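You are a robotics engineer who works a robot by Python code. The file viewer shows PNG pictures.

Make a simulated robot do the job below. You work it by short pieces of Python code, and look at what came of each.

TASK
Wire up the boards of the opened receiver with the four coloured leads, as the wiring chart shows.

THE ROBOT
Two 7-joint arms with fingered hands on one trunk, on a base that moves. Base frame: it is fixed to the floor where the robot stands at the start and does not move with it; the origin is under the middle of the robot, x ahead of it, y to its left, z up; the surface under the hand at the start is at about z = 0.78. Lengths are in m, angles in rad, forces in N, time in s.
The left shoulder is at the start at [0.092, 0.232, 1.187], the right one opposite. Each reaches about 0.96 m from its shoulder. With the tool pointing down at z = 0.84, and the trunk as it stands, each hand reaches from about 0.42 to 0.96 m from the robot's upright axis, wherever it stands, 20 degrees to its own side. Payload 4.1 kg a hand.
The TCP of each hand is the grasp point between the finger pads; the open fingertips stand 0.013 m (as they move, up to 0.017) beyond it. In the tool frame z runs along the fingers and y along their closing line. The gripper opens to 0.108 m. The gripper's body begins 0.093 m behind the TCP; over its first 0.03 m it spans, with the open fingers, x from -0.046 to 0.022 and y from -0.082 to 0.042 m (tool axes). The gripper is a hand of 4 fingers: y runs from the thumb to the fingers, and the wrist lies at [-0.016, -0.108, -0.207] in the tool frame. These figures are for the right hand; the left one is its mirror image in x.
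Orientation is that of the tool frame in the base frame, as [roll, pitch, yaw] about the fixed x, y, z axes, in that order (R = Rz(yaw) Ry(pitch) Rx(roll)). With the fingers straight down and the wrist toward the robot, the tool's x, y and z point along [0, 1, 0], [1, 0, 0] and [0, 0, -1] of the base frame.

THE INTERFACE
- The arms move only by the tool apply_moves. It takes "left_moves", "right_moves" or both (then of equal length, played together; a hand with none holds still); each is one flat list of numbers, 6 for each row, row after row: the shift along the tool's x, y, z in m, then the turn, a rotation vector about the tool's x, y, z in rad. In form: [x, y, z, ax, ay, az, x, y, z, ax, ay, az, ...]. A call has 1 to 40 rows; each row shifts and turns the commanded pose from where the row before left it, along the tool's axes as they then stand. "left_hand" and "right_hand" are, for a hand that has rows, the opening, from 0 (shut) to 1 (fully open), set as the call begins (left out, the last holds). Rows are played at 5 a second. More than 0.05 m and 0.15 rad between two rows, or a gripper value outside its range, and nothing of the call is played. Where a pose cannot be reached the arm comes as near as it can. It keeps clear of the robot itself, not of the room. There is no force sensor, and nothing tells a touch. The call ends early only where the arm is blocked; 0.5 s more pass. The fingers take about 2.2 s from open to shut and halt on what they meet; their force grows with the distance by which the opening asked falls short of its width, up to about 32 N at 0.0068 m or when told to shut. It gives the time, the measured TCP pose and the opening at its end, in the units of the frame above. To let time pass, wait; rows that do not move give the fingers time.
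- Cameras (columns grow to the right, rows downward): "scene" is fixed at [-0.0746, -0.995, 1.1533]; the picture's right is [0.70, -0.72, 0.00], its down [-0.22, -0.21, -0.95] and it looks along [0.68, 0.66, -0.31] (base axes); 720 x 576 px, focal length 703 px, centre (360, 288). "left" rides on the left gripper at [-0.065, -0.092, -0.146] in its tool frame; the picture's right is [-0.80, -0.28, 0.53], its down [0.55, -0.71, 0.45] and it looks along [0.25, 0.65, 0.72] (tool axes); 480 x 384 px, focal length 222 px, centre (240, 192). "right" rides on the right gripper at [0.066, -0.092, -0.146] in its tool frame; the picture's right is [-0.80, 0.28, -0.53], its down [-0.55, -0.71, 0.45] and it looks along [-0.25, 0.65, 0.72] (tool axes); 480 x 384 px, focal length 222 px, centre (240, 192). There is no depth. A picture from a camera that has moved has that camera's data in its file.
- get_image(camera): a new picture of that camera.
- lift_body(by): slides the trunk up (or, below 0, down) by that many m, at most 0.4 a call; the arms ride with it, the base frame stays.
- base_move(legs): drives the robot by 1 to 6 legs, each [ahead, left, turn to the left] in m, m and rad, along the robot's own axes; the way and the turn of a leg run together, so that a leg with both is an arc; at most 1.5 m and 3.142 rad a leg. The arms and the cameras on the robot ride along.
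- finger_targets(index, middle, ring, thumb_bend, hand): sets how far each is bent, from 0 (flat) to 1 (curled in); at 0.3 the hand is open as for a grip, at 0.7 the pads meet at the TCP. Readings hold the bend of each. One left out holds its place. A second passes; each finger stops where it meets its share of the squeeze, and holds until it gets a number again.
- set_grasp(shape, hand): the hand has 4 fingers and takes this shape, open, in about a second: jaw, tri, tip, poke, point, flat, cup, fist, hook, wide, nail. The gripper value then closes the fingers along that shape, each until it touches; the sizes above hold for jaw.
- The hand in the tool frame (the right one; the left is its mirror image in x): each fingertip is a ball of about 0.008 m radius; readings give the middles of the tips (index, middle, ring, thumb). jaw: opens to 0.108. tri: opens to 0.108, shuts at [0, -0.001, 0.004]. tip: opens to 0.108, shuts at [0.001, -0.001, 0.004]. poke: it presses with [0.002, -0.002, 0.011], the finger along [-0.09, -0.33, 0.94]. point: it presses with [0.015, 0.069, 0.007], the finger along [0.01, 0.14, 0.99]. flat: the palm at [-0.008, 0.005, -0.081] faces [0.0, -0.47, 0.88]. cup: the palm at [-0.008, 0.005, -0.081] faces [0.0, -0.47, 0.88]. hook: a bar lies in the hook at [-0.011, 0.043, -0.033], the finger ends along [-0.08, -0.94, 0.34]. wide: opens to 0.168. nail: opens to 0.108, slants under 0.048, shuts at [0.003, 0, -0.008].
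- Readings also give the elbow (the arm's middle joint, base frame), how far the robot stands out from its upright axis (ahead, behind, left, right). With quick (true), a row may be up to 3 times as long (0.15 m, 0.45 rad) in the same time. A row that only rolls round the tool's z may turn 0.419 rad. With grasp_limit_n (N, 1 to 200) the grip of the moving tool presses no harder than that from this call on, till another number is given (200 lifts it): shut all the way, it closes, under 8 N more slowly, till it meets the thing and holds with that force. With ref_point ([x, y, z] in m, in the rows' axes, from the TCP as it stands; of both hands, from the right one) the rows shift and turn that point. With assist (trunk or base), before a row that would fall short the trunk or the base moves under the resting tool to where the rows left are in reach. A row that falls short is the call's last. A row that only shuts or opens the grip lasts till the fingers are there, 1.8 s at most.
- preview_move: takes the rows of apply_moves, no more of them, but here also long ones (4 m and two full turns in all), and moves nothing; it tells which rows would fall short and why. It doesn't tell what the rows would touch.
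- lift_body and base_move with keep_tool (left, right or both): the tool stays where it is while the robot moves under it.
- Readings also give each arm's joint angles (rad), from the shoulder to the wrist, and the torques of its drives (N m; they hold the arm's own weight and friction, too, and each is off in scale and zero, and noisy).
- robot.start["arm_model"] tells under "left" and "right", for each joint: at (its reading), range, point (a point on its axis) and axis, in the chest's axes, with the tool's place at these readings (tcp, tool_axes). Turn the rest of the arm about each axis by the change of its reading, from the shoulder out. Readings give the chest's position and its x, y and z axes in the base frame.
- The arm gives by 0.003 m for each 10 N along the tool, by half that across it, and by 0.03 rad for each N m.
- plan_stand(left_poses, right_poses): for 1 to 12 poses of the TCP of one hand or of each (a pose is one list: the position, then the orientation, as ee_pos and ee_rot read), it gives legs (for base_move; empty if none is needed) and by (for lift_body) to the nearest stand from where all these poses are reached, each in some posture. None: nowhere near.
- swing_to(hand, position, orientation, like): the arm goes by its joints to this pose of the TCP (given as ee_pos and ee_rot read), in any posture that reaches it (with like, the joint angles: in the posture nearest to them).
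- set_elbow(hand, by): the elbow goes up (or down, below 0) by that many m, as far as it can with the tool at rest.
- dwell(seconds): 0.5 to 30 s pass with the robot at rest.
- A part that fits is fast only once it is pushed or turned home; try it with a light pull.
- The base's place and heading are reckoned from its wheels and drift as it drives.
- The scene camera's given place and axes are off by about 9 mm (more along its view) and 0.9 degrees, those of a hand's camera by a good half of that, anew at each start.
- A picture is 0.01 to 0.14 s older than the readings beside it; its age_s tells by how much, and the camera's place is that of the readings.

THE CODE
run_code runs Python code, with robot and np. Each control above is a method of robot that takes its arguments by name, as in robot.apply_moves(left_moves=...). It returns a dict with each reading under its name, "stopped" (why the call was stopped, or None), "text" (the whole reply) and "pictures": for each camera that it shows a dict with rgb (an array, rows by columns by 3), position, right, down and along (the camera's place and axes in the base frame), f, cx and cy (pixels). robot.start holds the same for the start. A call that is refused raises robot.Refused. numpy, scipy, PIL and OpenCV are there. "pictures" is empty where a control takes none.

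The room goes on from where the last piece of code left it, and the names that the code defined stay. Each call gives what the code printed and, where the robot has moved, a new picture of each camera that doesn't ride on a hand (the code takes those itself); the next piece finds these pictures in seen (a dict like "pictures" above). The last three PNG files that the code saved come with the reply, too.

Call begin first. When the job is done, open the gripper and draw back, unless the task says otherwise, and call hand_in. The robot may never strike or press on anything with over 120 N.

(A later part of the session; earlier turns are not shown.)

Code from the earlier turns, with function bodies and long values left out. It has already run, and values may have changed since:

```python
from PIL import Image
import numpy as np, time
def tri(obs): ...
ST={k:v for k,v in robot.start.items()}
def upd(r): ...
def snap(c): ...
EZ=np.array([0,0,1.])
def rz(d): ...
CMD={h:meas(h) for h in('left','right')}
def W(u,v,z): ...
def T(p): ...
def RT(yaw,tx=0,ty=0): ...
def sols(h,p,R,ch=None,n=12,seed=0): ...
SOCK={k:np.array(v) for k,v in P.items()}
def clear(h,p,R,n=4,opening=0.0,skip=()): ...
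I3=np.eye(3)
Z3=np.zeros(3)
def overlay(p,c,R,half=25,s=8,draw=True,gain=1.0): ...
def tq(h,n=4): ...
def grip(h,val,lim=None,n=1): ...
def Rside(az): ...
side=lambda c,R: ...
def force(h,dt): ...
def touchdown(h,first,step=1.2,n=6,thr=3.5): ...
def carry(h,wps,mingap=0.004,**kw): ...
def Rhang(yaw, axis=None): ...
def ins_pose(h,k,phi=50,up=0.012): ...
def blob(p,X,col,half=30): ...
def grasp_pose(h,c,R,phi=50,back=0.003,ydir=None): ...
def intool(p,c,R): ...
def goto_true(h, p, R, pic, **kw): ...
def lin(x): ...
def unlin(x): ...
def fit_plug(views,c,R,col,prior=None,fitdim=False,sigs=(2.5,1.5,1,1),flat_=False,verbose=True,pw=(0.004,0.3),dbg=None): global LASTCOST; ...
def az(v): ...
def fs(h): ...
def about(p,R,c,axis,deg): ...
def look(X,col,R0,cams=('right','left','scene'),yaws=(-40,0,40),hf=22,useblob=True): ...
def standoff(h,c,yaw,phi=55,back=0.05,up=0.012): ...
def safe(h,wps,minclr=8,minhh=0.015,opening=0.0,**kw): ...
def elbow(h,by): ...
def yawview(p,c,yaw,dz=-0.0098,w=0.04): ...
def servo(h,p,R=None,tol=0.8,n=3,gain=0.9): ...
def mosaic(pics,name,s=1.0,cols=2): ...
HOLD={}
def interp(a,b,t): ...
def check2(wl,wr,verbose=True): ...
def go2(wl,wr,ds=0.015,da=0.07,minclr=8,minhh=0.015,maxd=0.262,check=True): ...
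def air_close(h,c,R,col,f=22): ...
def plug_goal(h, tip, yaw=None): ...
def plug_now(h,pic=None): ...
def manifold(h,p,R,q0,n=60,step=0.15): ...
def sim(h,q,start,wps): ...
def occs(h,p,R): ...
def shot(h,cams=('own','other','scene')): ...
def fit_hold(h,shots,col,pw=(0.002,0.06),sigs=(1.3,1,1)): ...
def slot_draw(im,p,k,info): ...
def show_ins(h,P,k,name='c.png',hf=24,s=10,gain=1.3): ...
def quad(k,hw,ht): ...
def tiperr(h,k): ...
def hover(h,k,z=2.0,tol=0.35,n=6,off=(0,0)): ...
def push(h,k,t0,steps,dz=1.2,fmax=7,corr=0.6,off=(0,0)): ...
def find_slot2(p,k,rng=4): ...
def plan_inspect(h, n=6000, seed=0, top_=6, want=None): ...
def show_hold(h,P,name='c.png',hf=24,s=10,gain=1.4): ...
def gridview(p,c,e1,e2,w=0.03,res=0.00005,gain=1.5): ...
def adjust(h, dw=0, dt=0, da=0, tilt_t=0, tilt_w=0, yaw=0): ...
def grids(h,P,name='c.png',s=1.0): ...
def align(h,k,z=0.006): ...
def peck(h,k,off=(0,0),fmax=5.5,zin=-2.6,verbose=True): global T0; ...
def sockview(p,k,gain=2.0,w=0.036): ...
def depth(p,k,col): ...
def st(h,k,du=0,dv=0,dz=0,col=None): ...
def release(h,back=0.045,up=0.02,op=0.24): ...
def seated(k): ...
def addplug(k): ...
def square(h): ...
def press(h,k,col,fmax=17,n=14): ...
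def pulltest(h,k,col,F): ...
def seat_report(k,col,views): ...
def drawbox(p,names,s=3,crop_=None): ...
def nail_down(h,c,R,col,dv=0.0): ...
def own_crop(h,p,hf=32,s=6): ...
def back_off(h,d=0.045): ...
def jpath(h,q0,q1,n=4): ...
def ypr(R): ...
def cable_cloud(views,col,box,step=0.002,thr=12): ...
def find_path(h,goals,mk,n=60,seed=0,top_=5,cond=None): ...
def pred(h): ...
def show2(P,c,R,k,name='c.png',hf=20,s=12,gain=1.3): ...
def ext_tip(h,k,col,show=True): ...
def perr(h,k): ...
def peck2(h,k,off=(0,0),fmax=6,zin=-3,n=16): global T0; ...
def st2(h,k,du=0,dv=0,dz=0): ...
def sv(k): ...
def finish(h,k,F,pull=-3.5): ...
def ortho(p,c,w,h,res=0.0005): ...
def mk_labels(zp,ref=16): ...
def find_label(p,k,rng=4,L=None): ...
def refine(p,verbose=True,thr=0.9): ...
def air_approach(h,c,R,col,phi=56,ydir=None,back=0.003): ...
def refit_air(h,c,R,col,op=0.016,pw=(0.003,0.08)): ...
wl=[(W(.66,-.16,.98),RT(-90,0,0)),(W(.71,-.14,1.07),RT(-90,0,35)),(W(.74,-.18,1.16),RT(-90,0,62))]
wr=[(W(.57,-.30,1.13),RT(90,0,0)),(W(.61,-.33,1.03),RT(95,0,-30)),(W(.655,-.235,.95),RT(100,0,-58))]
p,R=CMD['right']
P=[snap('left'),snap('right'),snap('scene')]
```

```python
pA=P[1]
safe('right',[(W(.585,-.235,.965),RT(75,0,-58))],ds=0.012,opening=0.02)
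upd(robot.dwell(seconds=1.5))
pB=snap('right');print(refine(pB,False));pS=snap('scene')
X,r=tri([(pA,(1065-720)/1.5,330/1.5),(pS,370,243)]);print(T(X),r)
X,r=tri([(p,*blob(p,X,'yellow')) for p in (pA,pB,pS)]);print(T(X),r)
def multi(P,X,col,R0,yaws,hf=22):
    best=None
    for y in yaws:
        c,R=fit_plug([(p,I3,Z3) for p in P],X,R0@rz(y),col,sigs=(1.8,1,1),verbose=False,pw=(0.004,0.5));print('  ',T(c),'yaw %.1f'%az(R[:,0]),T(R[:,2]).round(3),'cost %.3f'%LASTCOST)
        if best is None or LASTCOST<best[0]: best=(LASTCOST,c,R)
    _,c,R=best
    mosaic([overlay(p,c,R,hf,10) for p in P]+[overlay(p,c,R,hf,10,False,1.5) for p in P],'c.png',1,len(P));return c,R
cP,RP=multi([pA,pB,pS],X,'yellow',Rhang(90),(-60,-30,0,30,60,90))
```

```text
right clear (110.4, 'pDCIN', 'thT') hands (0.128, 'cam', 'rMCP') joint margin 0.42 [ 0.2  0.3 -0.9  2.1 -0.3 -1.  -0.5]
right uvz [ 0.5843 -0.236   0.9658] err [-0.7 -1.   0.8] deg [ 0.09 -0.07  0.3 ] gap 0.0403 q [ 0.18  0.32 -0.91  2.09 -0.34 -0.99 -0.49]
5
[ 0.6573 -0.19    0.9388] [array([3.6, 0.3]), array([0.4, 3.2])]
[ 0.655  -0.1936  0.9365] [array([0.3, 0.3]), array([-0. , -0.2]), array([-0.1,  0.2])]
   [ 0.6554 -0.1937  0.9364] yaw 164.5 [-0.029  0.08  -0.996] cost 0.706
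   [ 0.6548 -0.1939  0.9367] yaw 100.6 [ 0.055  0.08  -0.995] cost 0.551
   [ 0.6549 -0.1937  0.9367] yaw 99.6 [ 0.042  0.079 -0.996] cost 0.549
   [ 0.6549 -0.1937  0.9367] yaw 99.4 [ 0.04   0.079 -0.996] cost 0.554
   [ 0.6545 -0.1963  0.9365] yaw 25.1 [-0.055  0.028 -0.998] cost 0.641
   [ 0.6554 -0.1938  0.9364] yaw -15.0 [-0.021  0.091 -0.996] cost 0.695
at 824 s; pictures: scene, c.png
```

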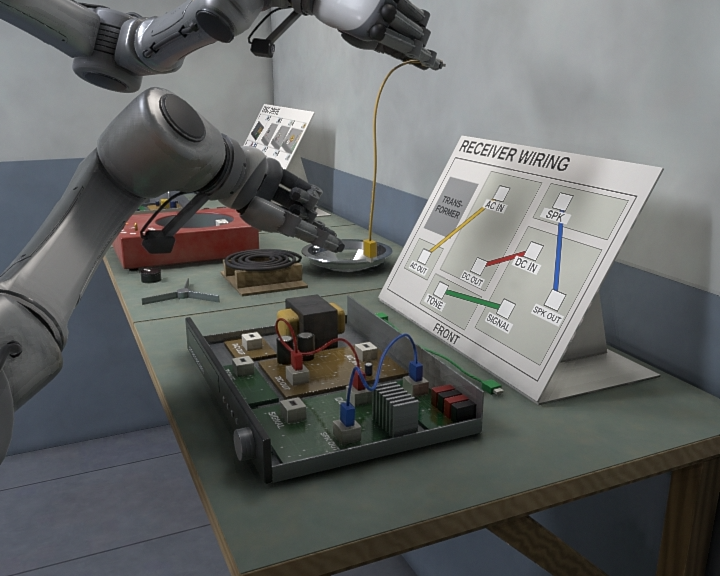

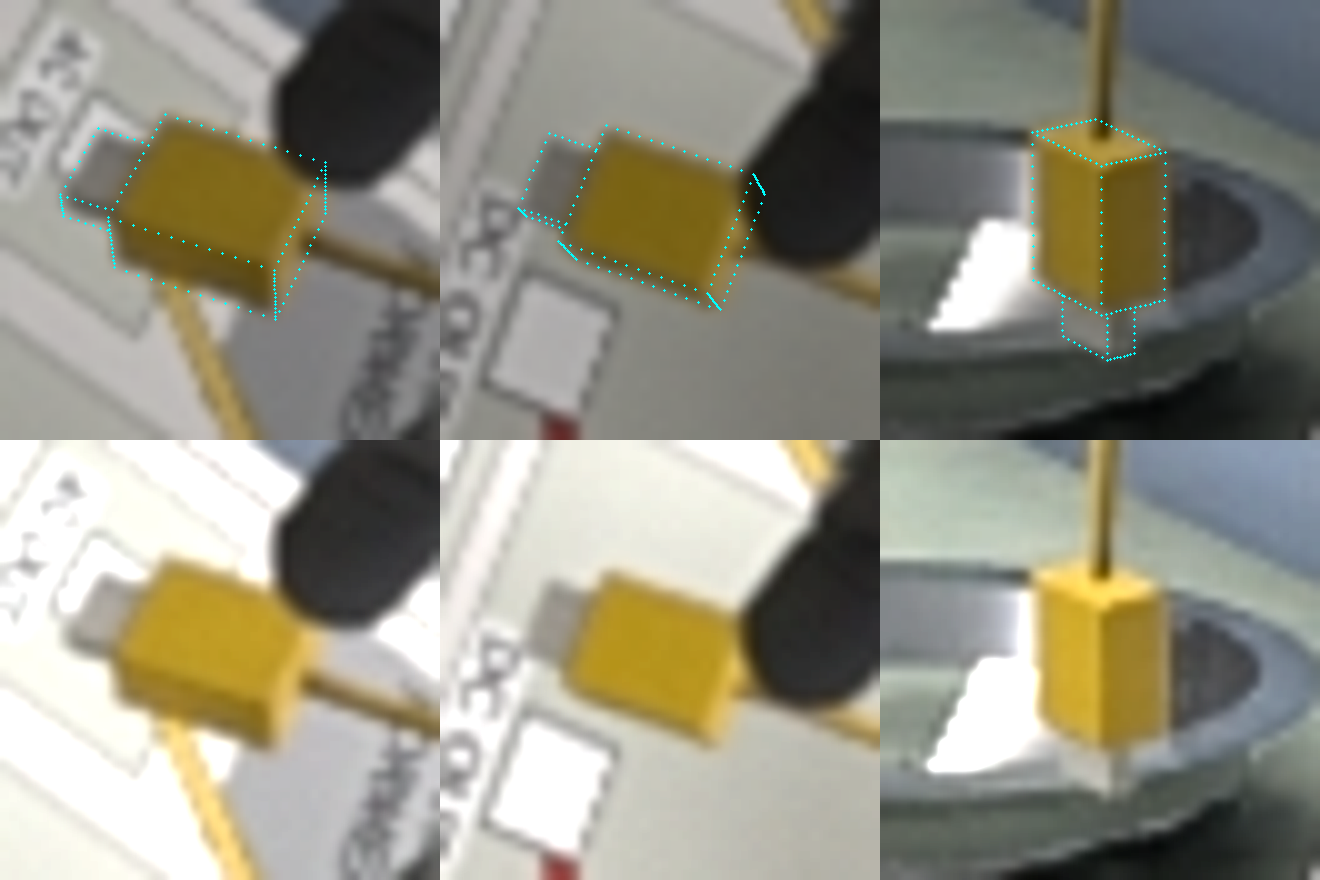

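```python
pg,Rg=grasp_pose('right',cP,RP,58,back=0.0045);print(T(pg),ypr(Rg))
P=air_approach('right',cP,RP,'yellow',58,back=0.0045)
```

```text
[ 0.6527 -0.1946  0.9435] [ 99.6  -4.1 -61.1]
right clear (95.1, 'trafo', 'ixT') hands (0.131, 'cam', 'rMCP') joint margin 0.44 [ 0.4  0.6 -1.   2.   0.  -0.5 -0.6]
right uvz [ 0.6145 -0.2002  0.9423] err [1.3 1.  1. ] deg [ 0.31 -0.21 -0.08] gap 0.0403 q [ 0.35  0.55 -1.01  1.96  0.02 -0.5  -0.6 ]
  to go [ 4.9 -0.3  1. ]
  to go [0.9 0.8 0.6]
  to go [-0.6  0.2 -0.6]
right gap 0.0216 tips [-0.0001, 0.0201, 0.0047] [-0.0012, -0.0216, 0.0037]
  to go [-0.8 -0.2 -0.1]
  to go [ 0.5  0.6 -0.2]
plug in tool [4.7 0.4 6. ] want [4.8 0.  5.4]
at 831 s; pictures: scene, c.png
```

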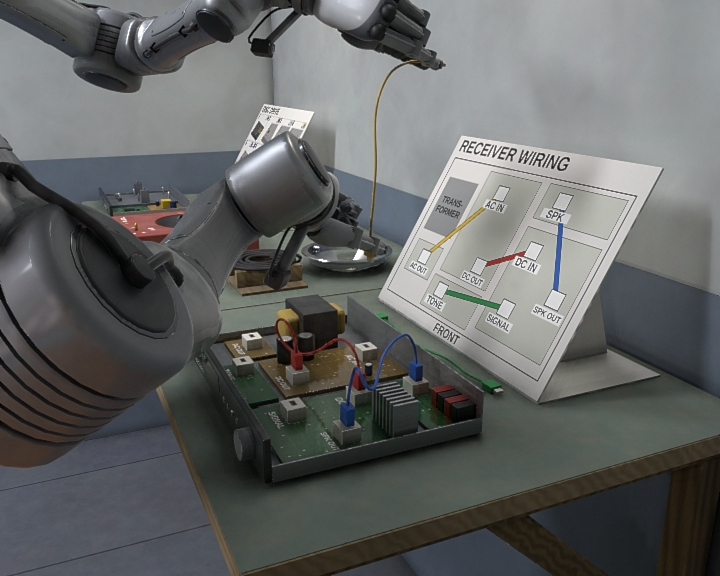

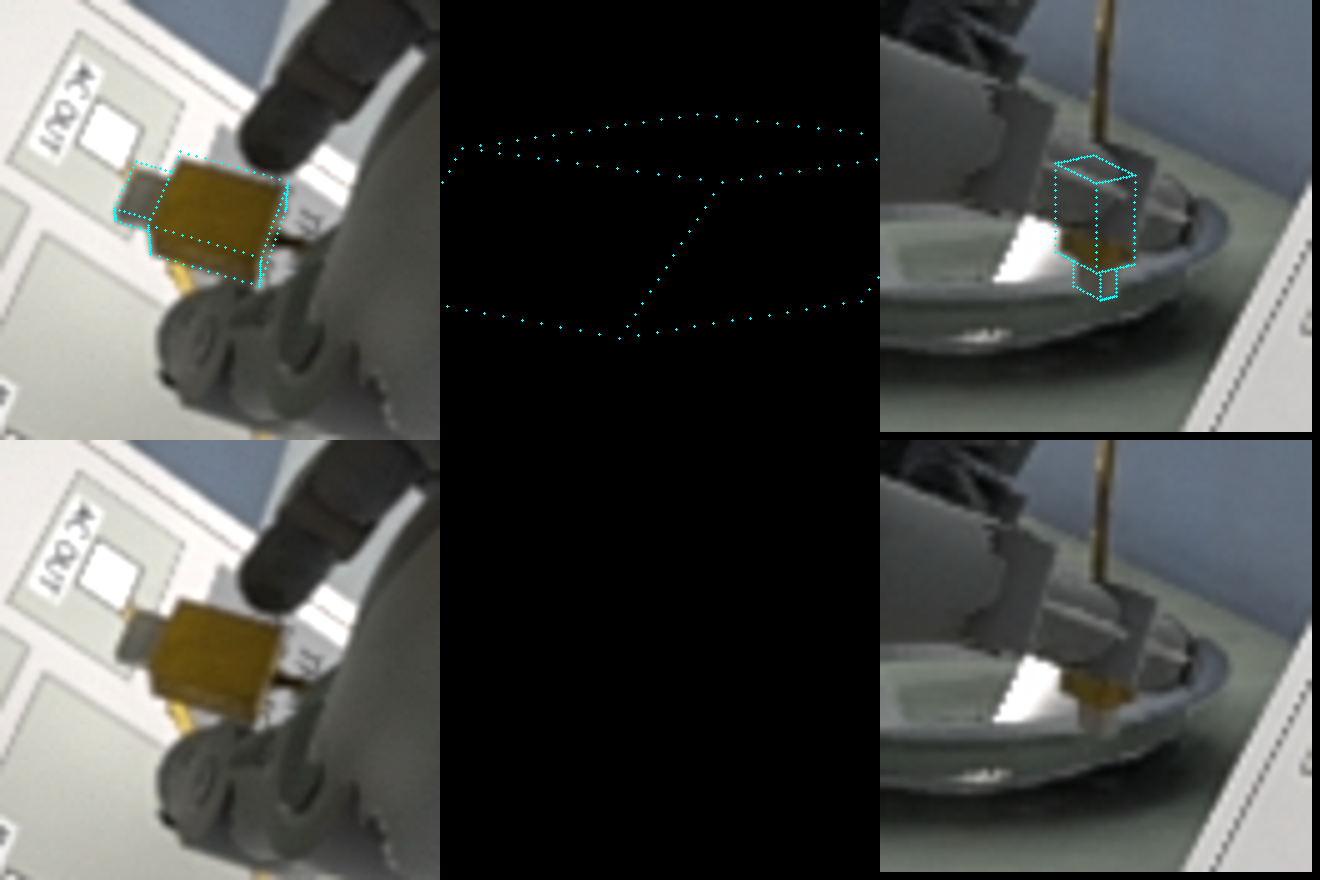

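```python
air_close('right',cP,RP,'yellow');print(ST['left_finger_gap'],ST['right_finger_gap'])
square('left');square('right')
for h,k in (('left','ACIN'),('right','ACOUT')):
    g=plug_goal(h,SOCK[k]-0.008*EZ);print(k,h,T(g[0]).round(3),ypr(g[1]),clear(h,*g,5))
    print([(round(m,2),q.round(1),T(P[3]).round(2)) for m,q,P in sols(h,*g,n=14)][:3])
```

```text
right gap 0.007 tips [0.0004, 0.0118, 0.0056] [0.0005, -0.0149, 0.0033]
right gap 0.0052 tips [0.0004, 0.0118, 0.0056] [0.0003, -0.014, 0.0038]
0.009 0.0052
ACIN left [ 0.652 -0.194  0.824] [-89.3  -0.1 -20. ] [(5.7, 'sACIN', 'ixT'), (5.9, 'sACIN', 'thT'), (10.9, 'rear', 'rPIP'), (13.2, 'rear', 'thIP'), (19.5, 'trafo', 'thIP')]
[(np.float64(0.68), array([ 1. ,  0.3, -1. ,  0.9,  1.7, -1.2, -1. ]), array([0.45, 0.05, 1.14])), (np.float64(0.42), array([ 1.1,  0.3, -1.8,  0.4, -0.5,  1.1,  1.6]), array([0.46, 0.04, 1.16])), (np.float64(0.13), array([ 1.3, -0.3,  2.2,  0.8,  2. ,  1.5,  1.1]), array([ 0.44, -0.12,  1.19]))]
ACOUT right [ 0.523 -0.101  0.824] [ 90.8  -0.1 -58. ] [(5.7, 'sACOUT', 'ixT'), (5.7, 'sACOUT', 'thT'), (6.3, 'panel', 'ixP'), (18.6, 'panel', 'thMCP'), (19.9, 'floor', 'thT')]
[(np.float64(0.71), array([ 0.4,  0.3, -1.4,  1.6, -0.7, -0.7,  0.1]), array([ 0.26, -0.53,  0.98])), (np.float64(0.24), array([-0.2, -0.2, -0.4,  1.6, -2.6,  0.5,  1.1]), array([ 0.07, -0.38,  0.95]))]
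at 835 s; pictures: scene, c.png
```

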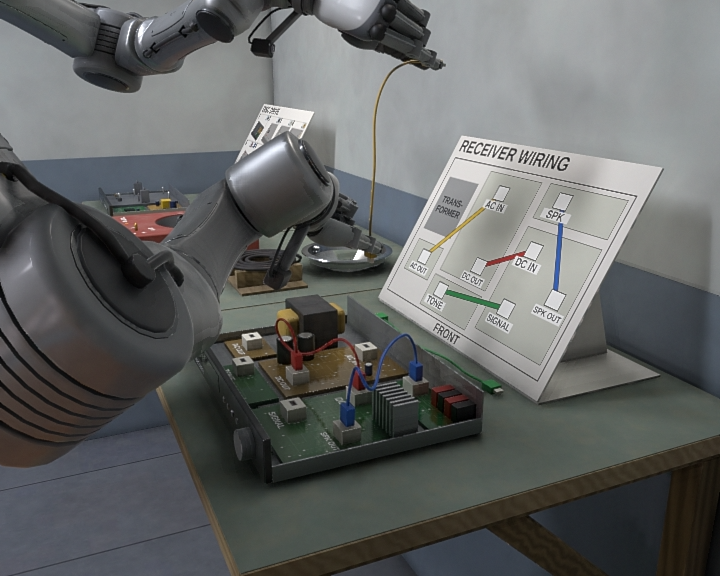

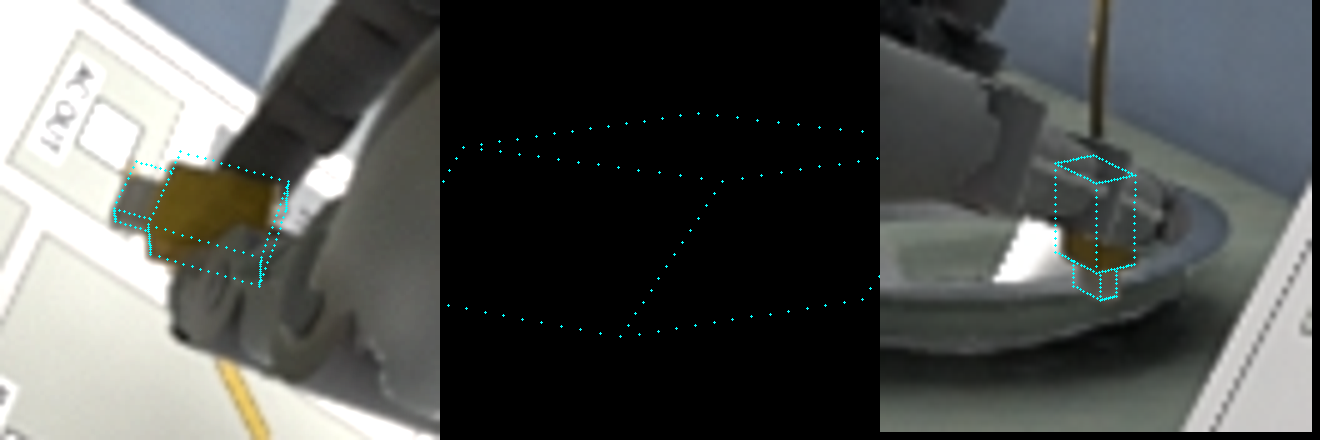

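```python
wl=[(W(.72,-.14,1.07),RT(-90,0,35)),(W(.65,-.15,.96),RT(-90,0,-10))]
wr=[(W(.62,-.29,.95),RT(100,0,-55)),(W(.60,-.32,.97),RT(100,0,-45))]
go2(wl,wr,ds=0.012,da=0.06)
grip('left',0,200,3);grip('right',0,200,3)
res=plan_inspect('left',want=np.array([0.8,0.5,0.3]))
print();res2=plan_inspect('left',want=np.array([0.0,1,0.1]),seed=1)
```

```text
clear {'left': (106.5, 'trafo', 'thT'), 'right': (102.8, 'pSPK', 'thT')} hands (0.095, 'ixP', 'rPIP') arms 0.095 max dist 0.226 margins {'left': 0.49, 'right': 0.33} [ 1.1  0.7 -1.1  1.5  1.8 -1.1 -0.7] [ 0.6  1.  -1.1  2.2  0.5 -0.5 -0.5]
left uvz [ 0.6482 -0.1492  0.96  ] err [-1.8  0.8  0. ] deg [-0.2   0.03  0.15] gap 0.009 q [ 1.05  0.68 -1.08  1.55  1.75 -1.11 -0.65]
right uvz [ 0.5993 -0.3203  0.9709] err [-0.7 -0.3  0.9] deg [-0.09  0.12  0.27] gap 0.0052 q [ 0.57  1.   -1.11  2.2   0.49 -0.56 -0.5 ]
left gap 0.0084 tips [-0.0004, 0.0136, 0.0037] [-0.0011, -0.0117, 0.0027]
right gap 0.0053 tips [0.0012, 0.0129, 0.0041] [-0.0001, -0.0119, 0.0034]
d 0.149 dir in plug [-0.82 -0.36  0.43] tip [ 0.645 -0.209  0.997] z [ 0.42 -0.62 -0.67] | other [ 0.756 -0.27   1.   ] [ 0.9   0.12 -0.41] [248.  55.] m 0.36
d 0.170 dir in plug [-0.77  0.56  0.31] tip [ 0.604 -0.208  0.994] z [ 0.56 -0.48 -0.68] | other [ 0.701 -0.277  0.927] [-0.37 -0.1  -0.93] [108.  88.] m 0.35
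d 0.146 dir in plug [-0.96  0.09  0.27] tip [ 0.662 -0.127  0.95 ] z [ 0.7  -0.6  -0.39] | other [ 0.779 -0.15   0.991] [ 0.71  0.25 -0.65] [126.  90.] m 0.37
d 0.166 dir in plug [-0.7   0.52  0.5 ] tip [ 0.675 -0.23   0.993] z [ 0.78 -0.48 -0.4 ] | other [ 0.76  -0.281  0.929] [-0.02  0.27 -0.96] [169.  91.] m 0.37
d 0.163 dir in plug [-0.84  0.29  0.47] tip [ 0.629 -0.176  0.97 ] z [ 0.42 -0.5  -0.75] | other [ 0.705 -0.216  0.884] [-0.05  0.27 -0.96] [210.  71.] m 0.37
d 0.178 dir in plug [-0.84  0.5   0.2 ] tip [ 0.603 -0.18   0.978] z [ 0.76 -0.41 -0.51] | other [ 0.717 -0.241  0.986] [ 0.52  0.11 -0.84] [167.  76.] m 0.34

d 0.187 dir in plug [-0.36  0.82  0.44] tip [ 0.566 -0.137  0.932] z [ 0.65 -0.64 -0.42] | other [ 0.659 -0.225  0.908] [-0.28 -0.39 -0.87] [148.  91.] m 0.34
d 0.168 dir in plug [-0.75  0.61  0.24] tip [ 0.624 -0.15   0.926] z [ 0.76 -0.54 -0.36] | other [ 0.656 -0.268  0.879] [-0.2  -0.55 -0.81] [283.  58.] m 0.34
d 0.167 dir in plug [-0.78  0.62 -0.03] tip [ 0.607 -0.225  0.938] z [ 0.57 -0.56 -0.6 ] | other [ 0.657 -0.334  0.903] [ 0.01 -0.47 -0.88] [249.  64.] m 0.33
d 0.179 dir in plug [-0.43  0.67  0.61] tip [ 0.637 -0.236  0.937] z [ 0.76 -0.42 -0.5 ] | other [ 0.742 -0.28   0.88 ] [-0.17  0.31 -0.94] [124. 106.] m 0.38
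d 0.154 dir in plug [-0.9  -0.42  0.09] tip [ 0.585 -0.183  0.991] z [ 0.75 -0.54 -0.39] | other [ 0.693 -0.251  1.009] [ 0.93 -0.01 -0.36] [258.  53.] m 0.34
d 0.154 dir in plug [-0.38  0.32  0.87] tip [ 0.626 -0.181  0.997] z [ 0.68 -0.61 -0.41] | other [ 0.748 -0.172  0.932] [-0.11  0.36 -0.93] [106.  72.] m 0.38
at 844 s; pictures: scene
```

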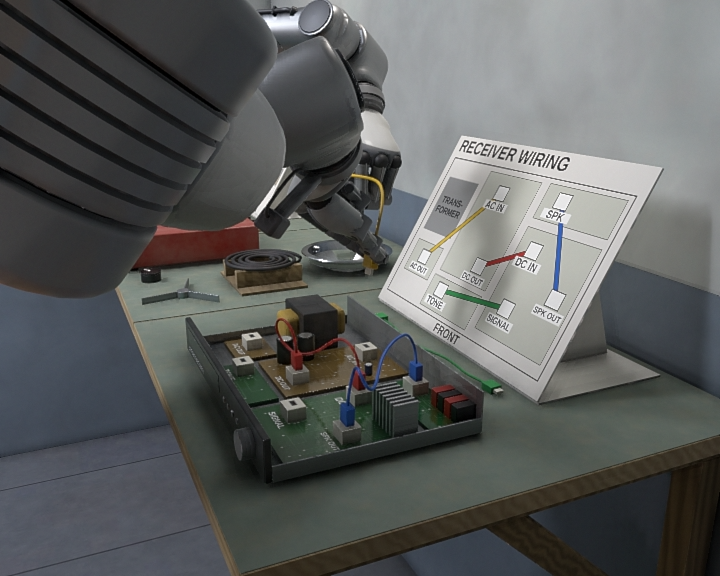

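```python
safe('right',[(W(.62,-.345,.95),RT(105,0,-52))],ds=0.015)
S_left=[]
for dy in (35,-30,0):
    g=plug_goal('left',W(.63,-.19,.875),yaw=90+dy)
    safe('left',[g],ds=0.012,da=0.07)
    S_left.append(shot('left'));print([p.get('n') for p in S_left[-1]])
H0=HOLD['left']
fit_hold('left',S_left,'yellow',pw=(0.002,0.03))
def grids_all(h,S,name='c.png',s=0.62):
    ims=[]
    for P in S:
        grids(h,P,'tmp.png');ims.append(np.array(Image.open('tmp.png').convert('RGB')))
    import os;os.remove('tmp.png')
    mosaic(ims,name,s,1)
grids_all('left',S_left)
```

```text
right clear (104.1, 'pDCIN', 'ixT') hands (0.097, 'ixP', 'rPIP') joint margin 0.33 [ 0.6  1.  -1.2  2.1  0.5 -0.3 -0.7]
right uvz [ 0.618  -0.3454  0.9493] err [-2.  -0.4 -0.7] deg [ 0.23 -0.08  0.06] gap 0.0053 q [ 0.55  1.04 -1.14  2.09  0.49 -0.3  -0.66]
left clear (55.1, 'trafo', 'thT') hands (0.097, 'ixPIP', 'ixDIP') joint margin 0.85 [ 0.9  0.7 -1.2  1.7  1.3 -0.8  0.1]
left uvz [ 0.6299 -0.1912  0.8991] err [-1.5 -1.4 -0.2] deg [-0.4   0.16  0.14] gap 0.0085 q [ 0.9   0.68 -1.18  1.67  1.35 -0.75  0.15]
[7, 9, None]
left clear (53.3, 'trafo', 'thT') hands (0.061, 'ixMCP', 'mPIP') joint margin 0.45 [ 1.2  0.3 -1.1  0.8  1.9 -1.6 -1.3]
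left uvz [ 0.63   -0.1912  0.8993] err [-0.8 -0.1  0. ] deg [-0.4   0.32  0.26] gap 0.0077 q [ 1.15  0.28 -1.11  0.91  1.88 -1.56 -1.24]
[6, 8, None]
left clear (53.3, 'trafo', 'thT') hands (0.062, 'ixMCP', 'mPIP') joint margin 0.47 [ 1.   0.5 -1.1  1.3  1.8 -1.2 -0.7]
left uvz [ 0.6278 -0.192   0.8994] err [-3.4 -1.4  0.1] deg [-0.24  0.36  0.07] gap 0.0077 q [ 1.04  0.5  -1.13  1.29  1.85 -1.16 -0.72]
[7, 8, None]
px [387, 327, 415, 387, 174, 203, 387, 237, 276] cost/px 0.599
left in tool [1.3 1.4 6.5] tip shift [-1.1  1.8 -0.4] turn [3.8 0.5 2.9] phi 16.3
at 854 s; pictures: scene, c.png
```

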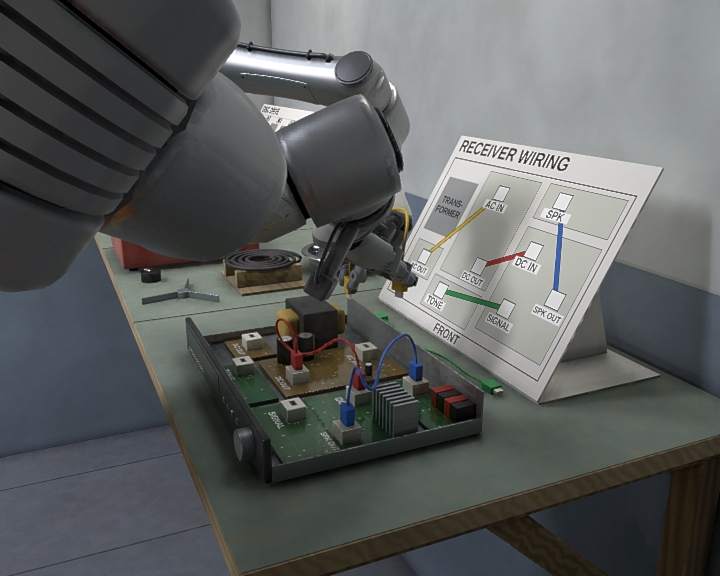

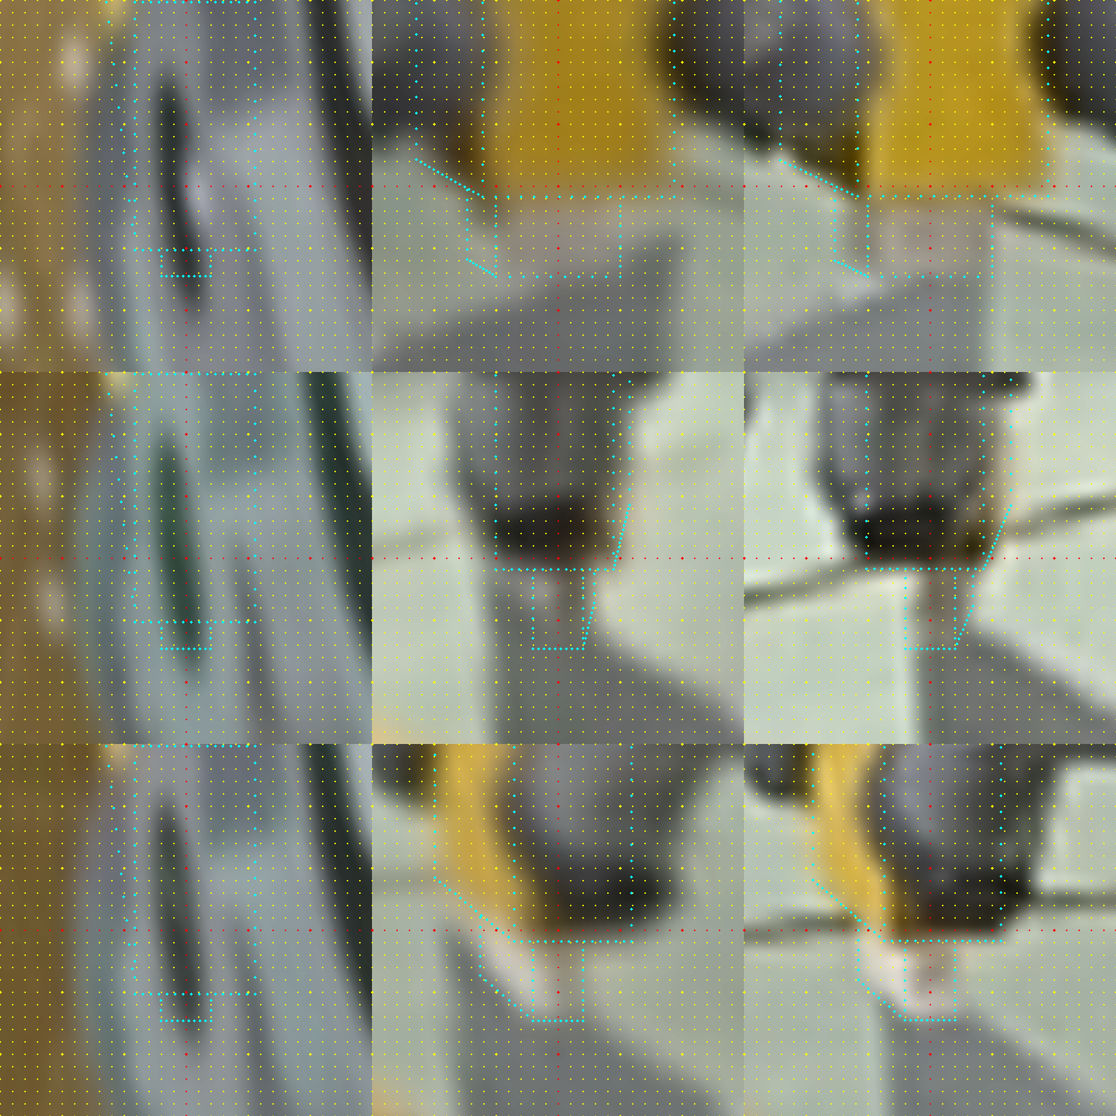

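```python
safe('left',[plug_goal('left',SOCK['ACIN']+0.03*EZ)],ds=0.01)
safe('right',[(W(.64,-.33,.925),RT(100,0,-52))],ds=0.012)
align('left','ACIN',0.009)
P=shot('left');print([p.get('n') for p in P])
S_left.append(P)
grids('left',P[:1]+P[1:],'d.png')
show_ins('left',P,'ACIN')
```

```text
left clear (30.4, 'trafo', 'thT') hands (0.077, 'ixP', 'ixDIP') joint margin 0.85 [ 1.   0.5 -1.1  1.2  1.8 -1.1 -0.8]
left uvz [ 0.6489 -0.1934  0.8605] err [-2.5 -1.4 -0.7] deg [-0.24 -0.01 -0.08] gap 0.0076 q [ 1.    0.47 -1.13  1.22  1.78 -1.07 -0.76]
right clear (77.8, 'pSPK', 'ixT') hands (0.056, 'ixP', 'ixDIP') joint margin 0.44 [ 0.5  0.9 -1.1  2.   0.4 -0.4 -0.6]
right uvz [ 0.64   -0.3284  0.9234] err [ 0.   1.6 -1.6] deg [0.24 0.19 0.28] gap 0.0052 q [ 0.49  0.91 -1.08  2.    0.4  -0.38 -0.63]
axis [-0.     0.004 -1.   ] yaw 91.1
[6, 6, None]
tip - slot (u,v,z mm) [ 0.13 -0.99  9.62] axis [-0.     0.004 -1.   ] yaw 91.1
at 858 s; pictures: scene, d.png, c.png
```

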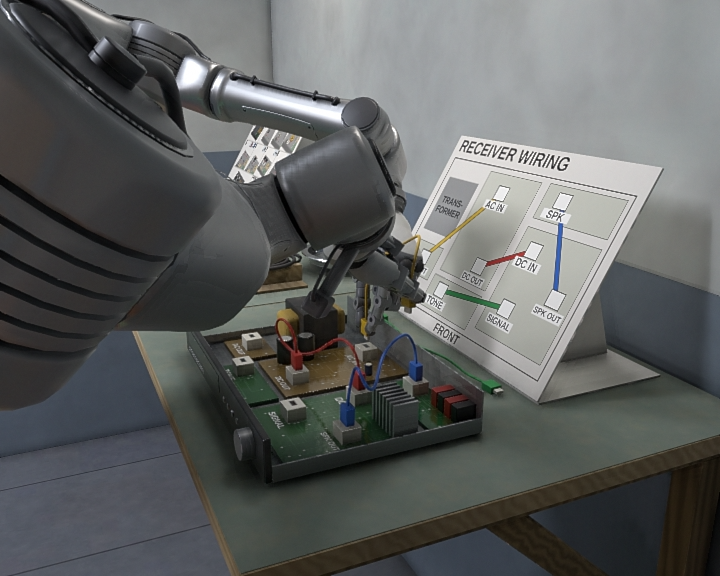

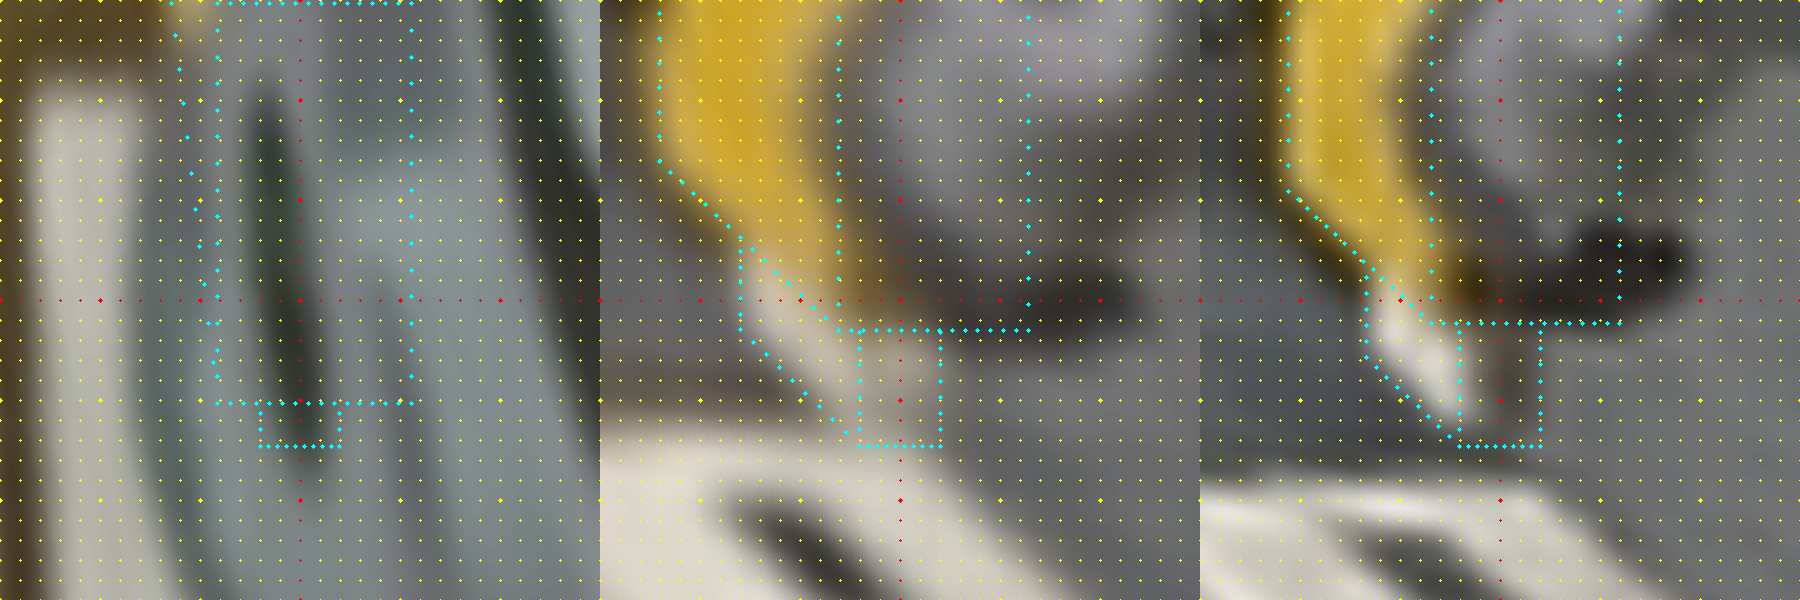

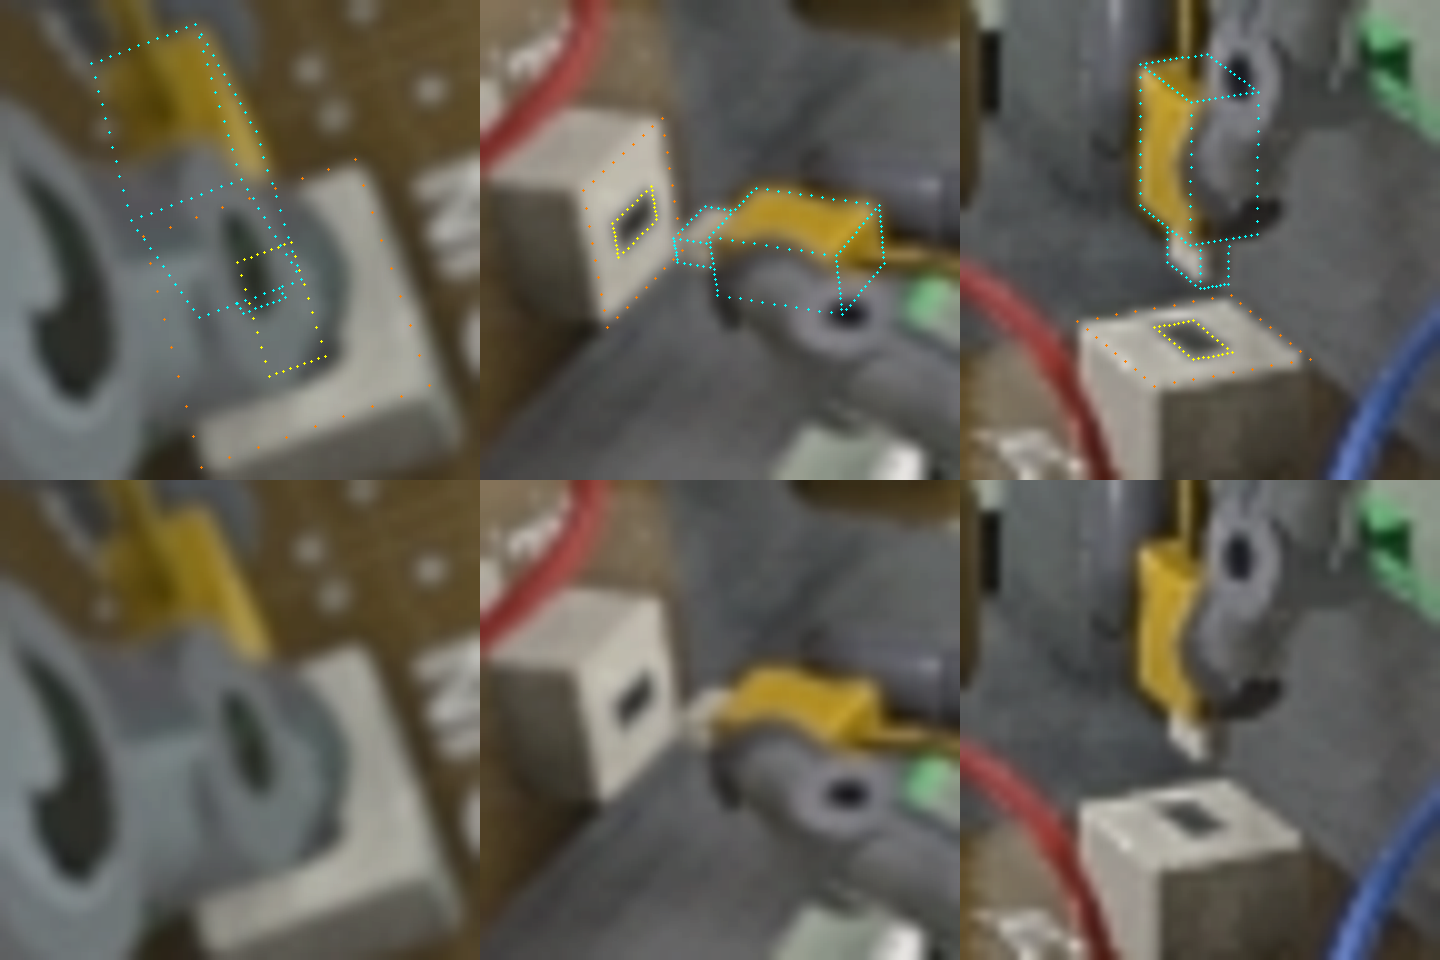

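```python
print(ST['left_fingertips'][0],ST['left_fingertips'][3])
ok=peck('left','ACIN',(0,0),fmax=6,zin=-3)
P=shot('left');show_ins('left',P,'ACIN',hf=20,s=12)
mosaic([sockview(P[1],'ACIN',1.4),sockview(P[2],'ACIN',1.4)],'d.png',1,2)
```

```text
[-0.0008, 0.0141, 0.0045] [-0.001, -0.0111, 0.0028]
(0, 0) n 6 0.32 0.41 1.65|0.0 ; 0.82 0.06 0.43|0.0 ; 0.04 -0.01 0.46|-1.1 ; -0.37 -0.01 -0.03|0.4 ; 0.17 0.30 -0.11|-0.1 ; 0.44 0.29 -0.71|0.7 ; -0.05 0.21 -1.14|2.0 ; 0.21 0.05 -1.26|2.9 ; -0.50 -0.46 -1.79|3.5 ; 0.26 -0.47 -1.83|3.9 ; 0.37 -0.32 -2.31|5.5 ; -0.01 -0.21 -3.00|6.6 IN
tip - slot (u,v,z mm) [-0.02 -0.22 -3.01] axis [-0.001  0.002 -1.   ] yaw 91.1
at 867 s; pictures: scene, c.png, d.png
```

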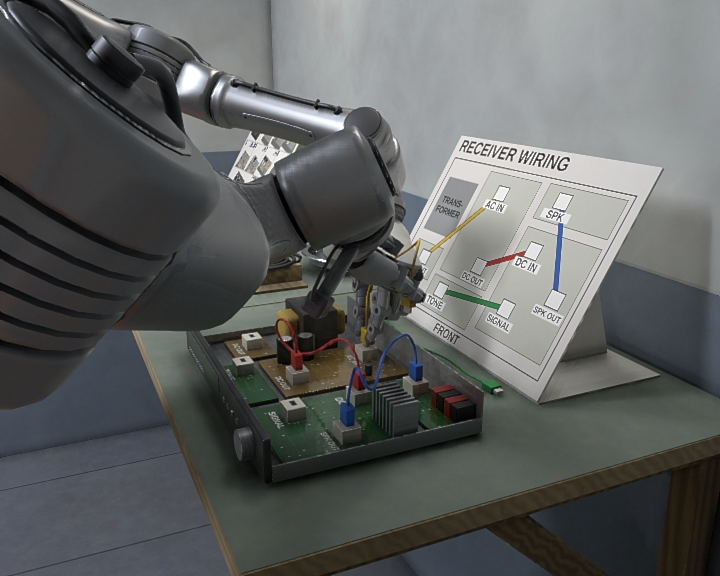

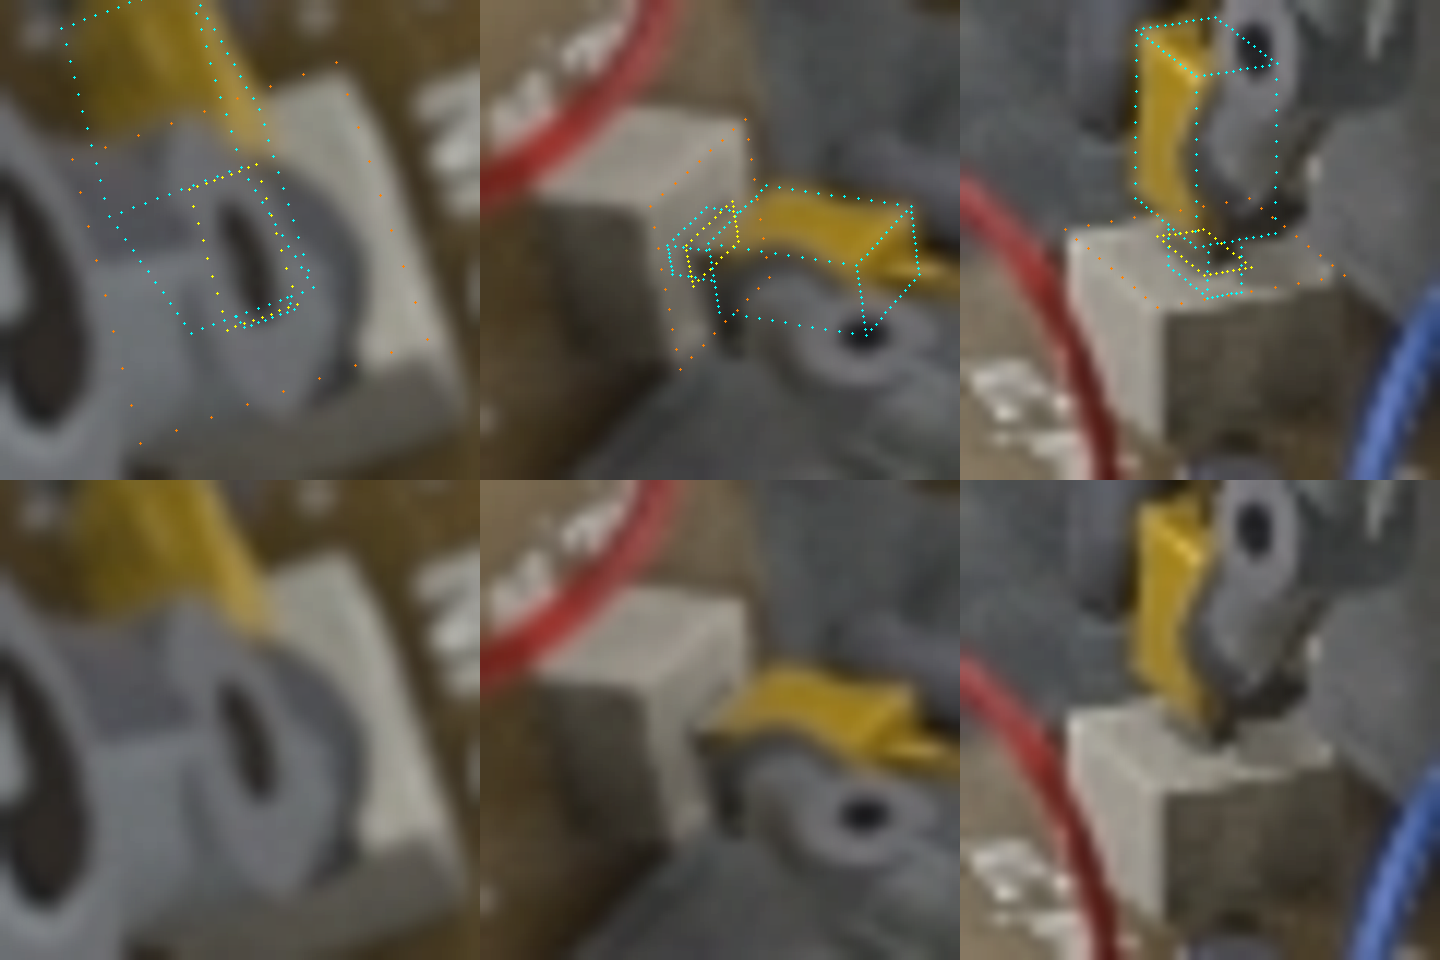

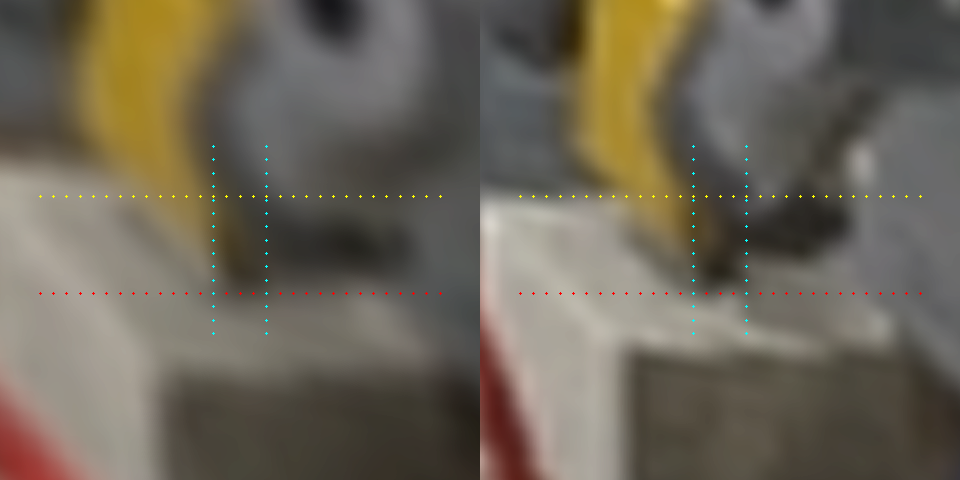

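```python
def st3(h,k,du=0,dv=0,dz=0):
    e,F,g=st(h,k,du,dv,dz);return e,F
def press_home(h,k,step,fmax=17,n=16):
    F=np.zeros(3)
    for i in range(n):
        e,F=step(h,k,*np.clip(F[:2]*0.1,-0.3,0.3),-1.0)
        if F[2]>fmax: break
    return e,F
def finish(h,k,F,step,pull=-3.5):
    for i in range(16):
        e,F=step(h,k,*np.clip(F[:2]*0.1,-0.3,0.3),1.5 if F[2]>7 else 0.6)
        if F[2]<pull: break
    for i in range(12):
        e,F=step(h,k,0,0,-1.3)
        if F[2]>12: break
    for i in range(12):
        e,F=step(h,k,*np.clip(F[:2]*0.1,-0.3,0.3),1.5 if F[2]>6 else 0.7)
        if F[2]<2.5: break
    return e,F
e,F=press_home('left','ACIN',st3)
P=shot('left');show_ins('left',P,'ACIN',hf=20,s=12)
```

```text
cmd [ 0.  0. -1.] tip [-0.13 -0.27 -3.22] n 6 F [-0.5 -0.4  6.9] body above top None
  cmd [-0.1 -0.  -1. ] tip [-0.44 -0.04 -3.96] n 6 F [-0.4  0.1  8.7] body above top None
  cmd [-0.  0. -1.] tip [ 0.23 -0.24 -4.43] n 6 F [-0.8  1.   9.3] body above top None
  cmd [-0.1  0.1 -1. ] tip [ 0.15 -0.1  -6.1 ] n 7 F [-0.4  0.3  9.1] body above top None
  cmd [-0.  0. -1.] tip [ 0.03 -0.13 -6.87] n 6 F [-0.5  0.3  8.5] body above top None
  cmd [-0.1  0.  -1. ] tip [ 0.12 -0.01 -7.15] n 6 F [-0.2  0.4  8.7] body above top None
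  cmd [-0.  0. -1.] tip [ 0.16  0.06 -7.72] n 6 F [-0.7  0.2 11.7] body above top None
  cmd [-0.1  0.  -1. ] tip [ 0.31 -0.07 -7.86] n 6 F [-0.9  2.8 16.2] body above top None
  cmd [-0.1  0.3 -1. ] tip [ 0.33  0.23 -7.94] n 7 F [ 0.1  0.7 16.7] body above top None
  cmd [ 0.   0.1 -1. ] tip [ 0.22  0.37 -8.23] n 6 F [ 0.6  1.  18.5] body above top None
tip - slot (u,v,z mm) [ 0.21  0.36 -8.25] axis [ 0.    -0.004 -1.   ] yaw 91.0
at 874 s; pictures: scene, c.png
```

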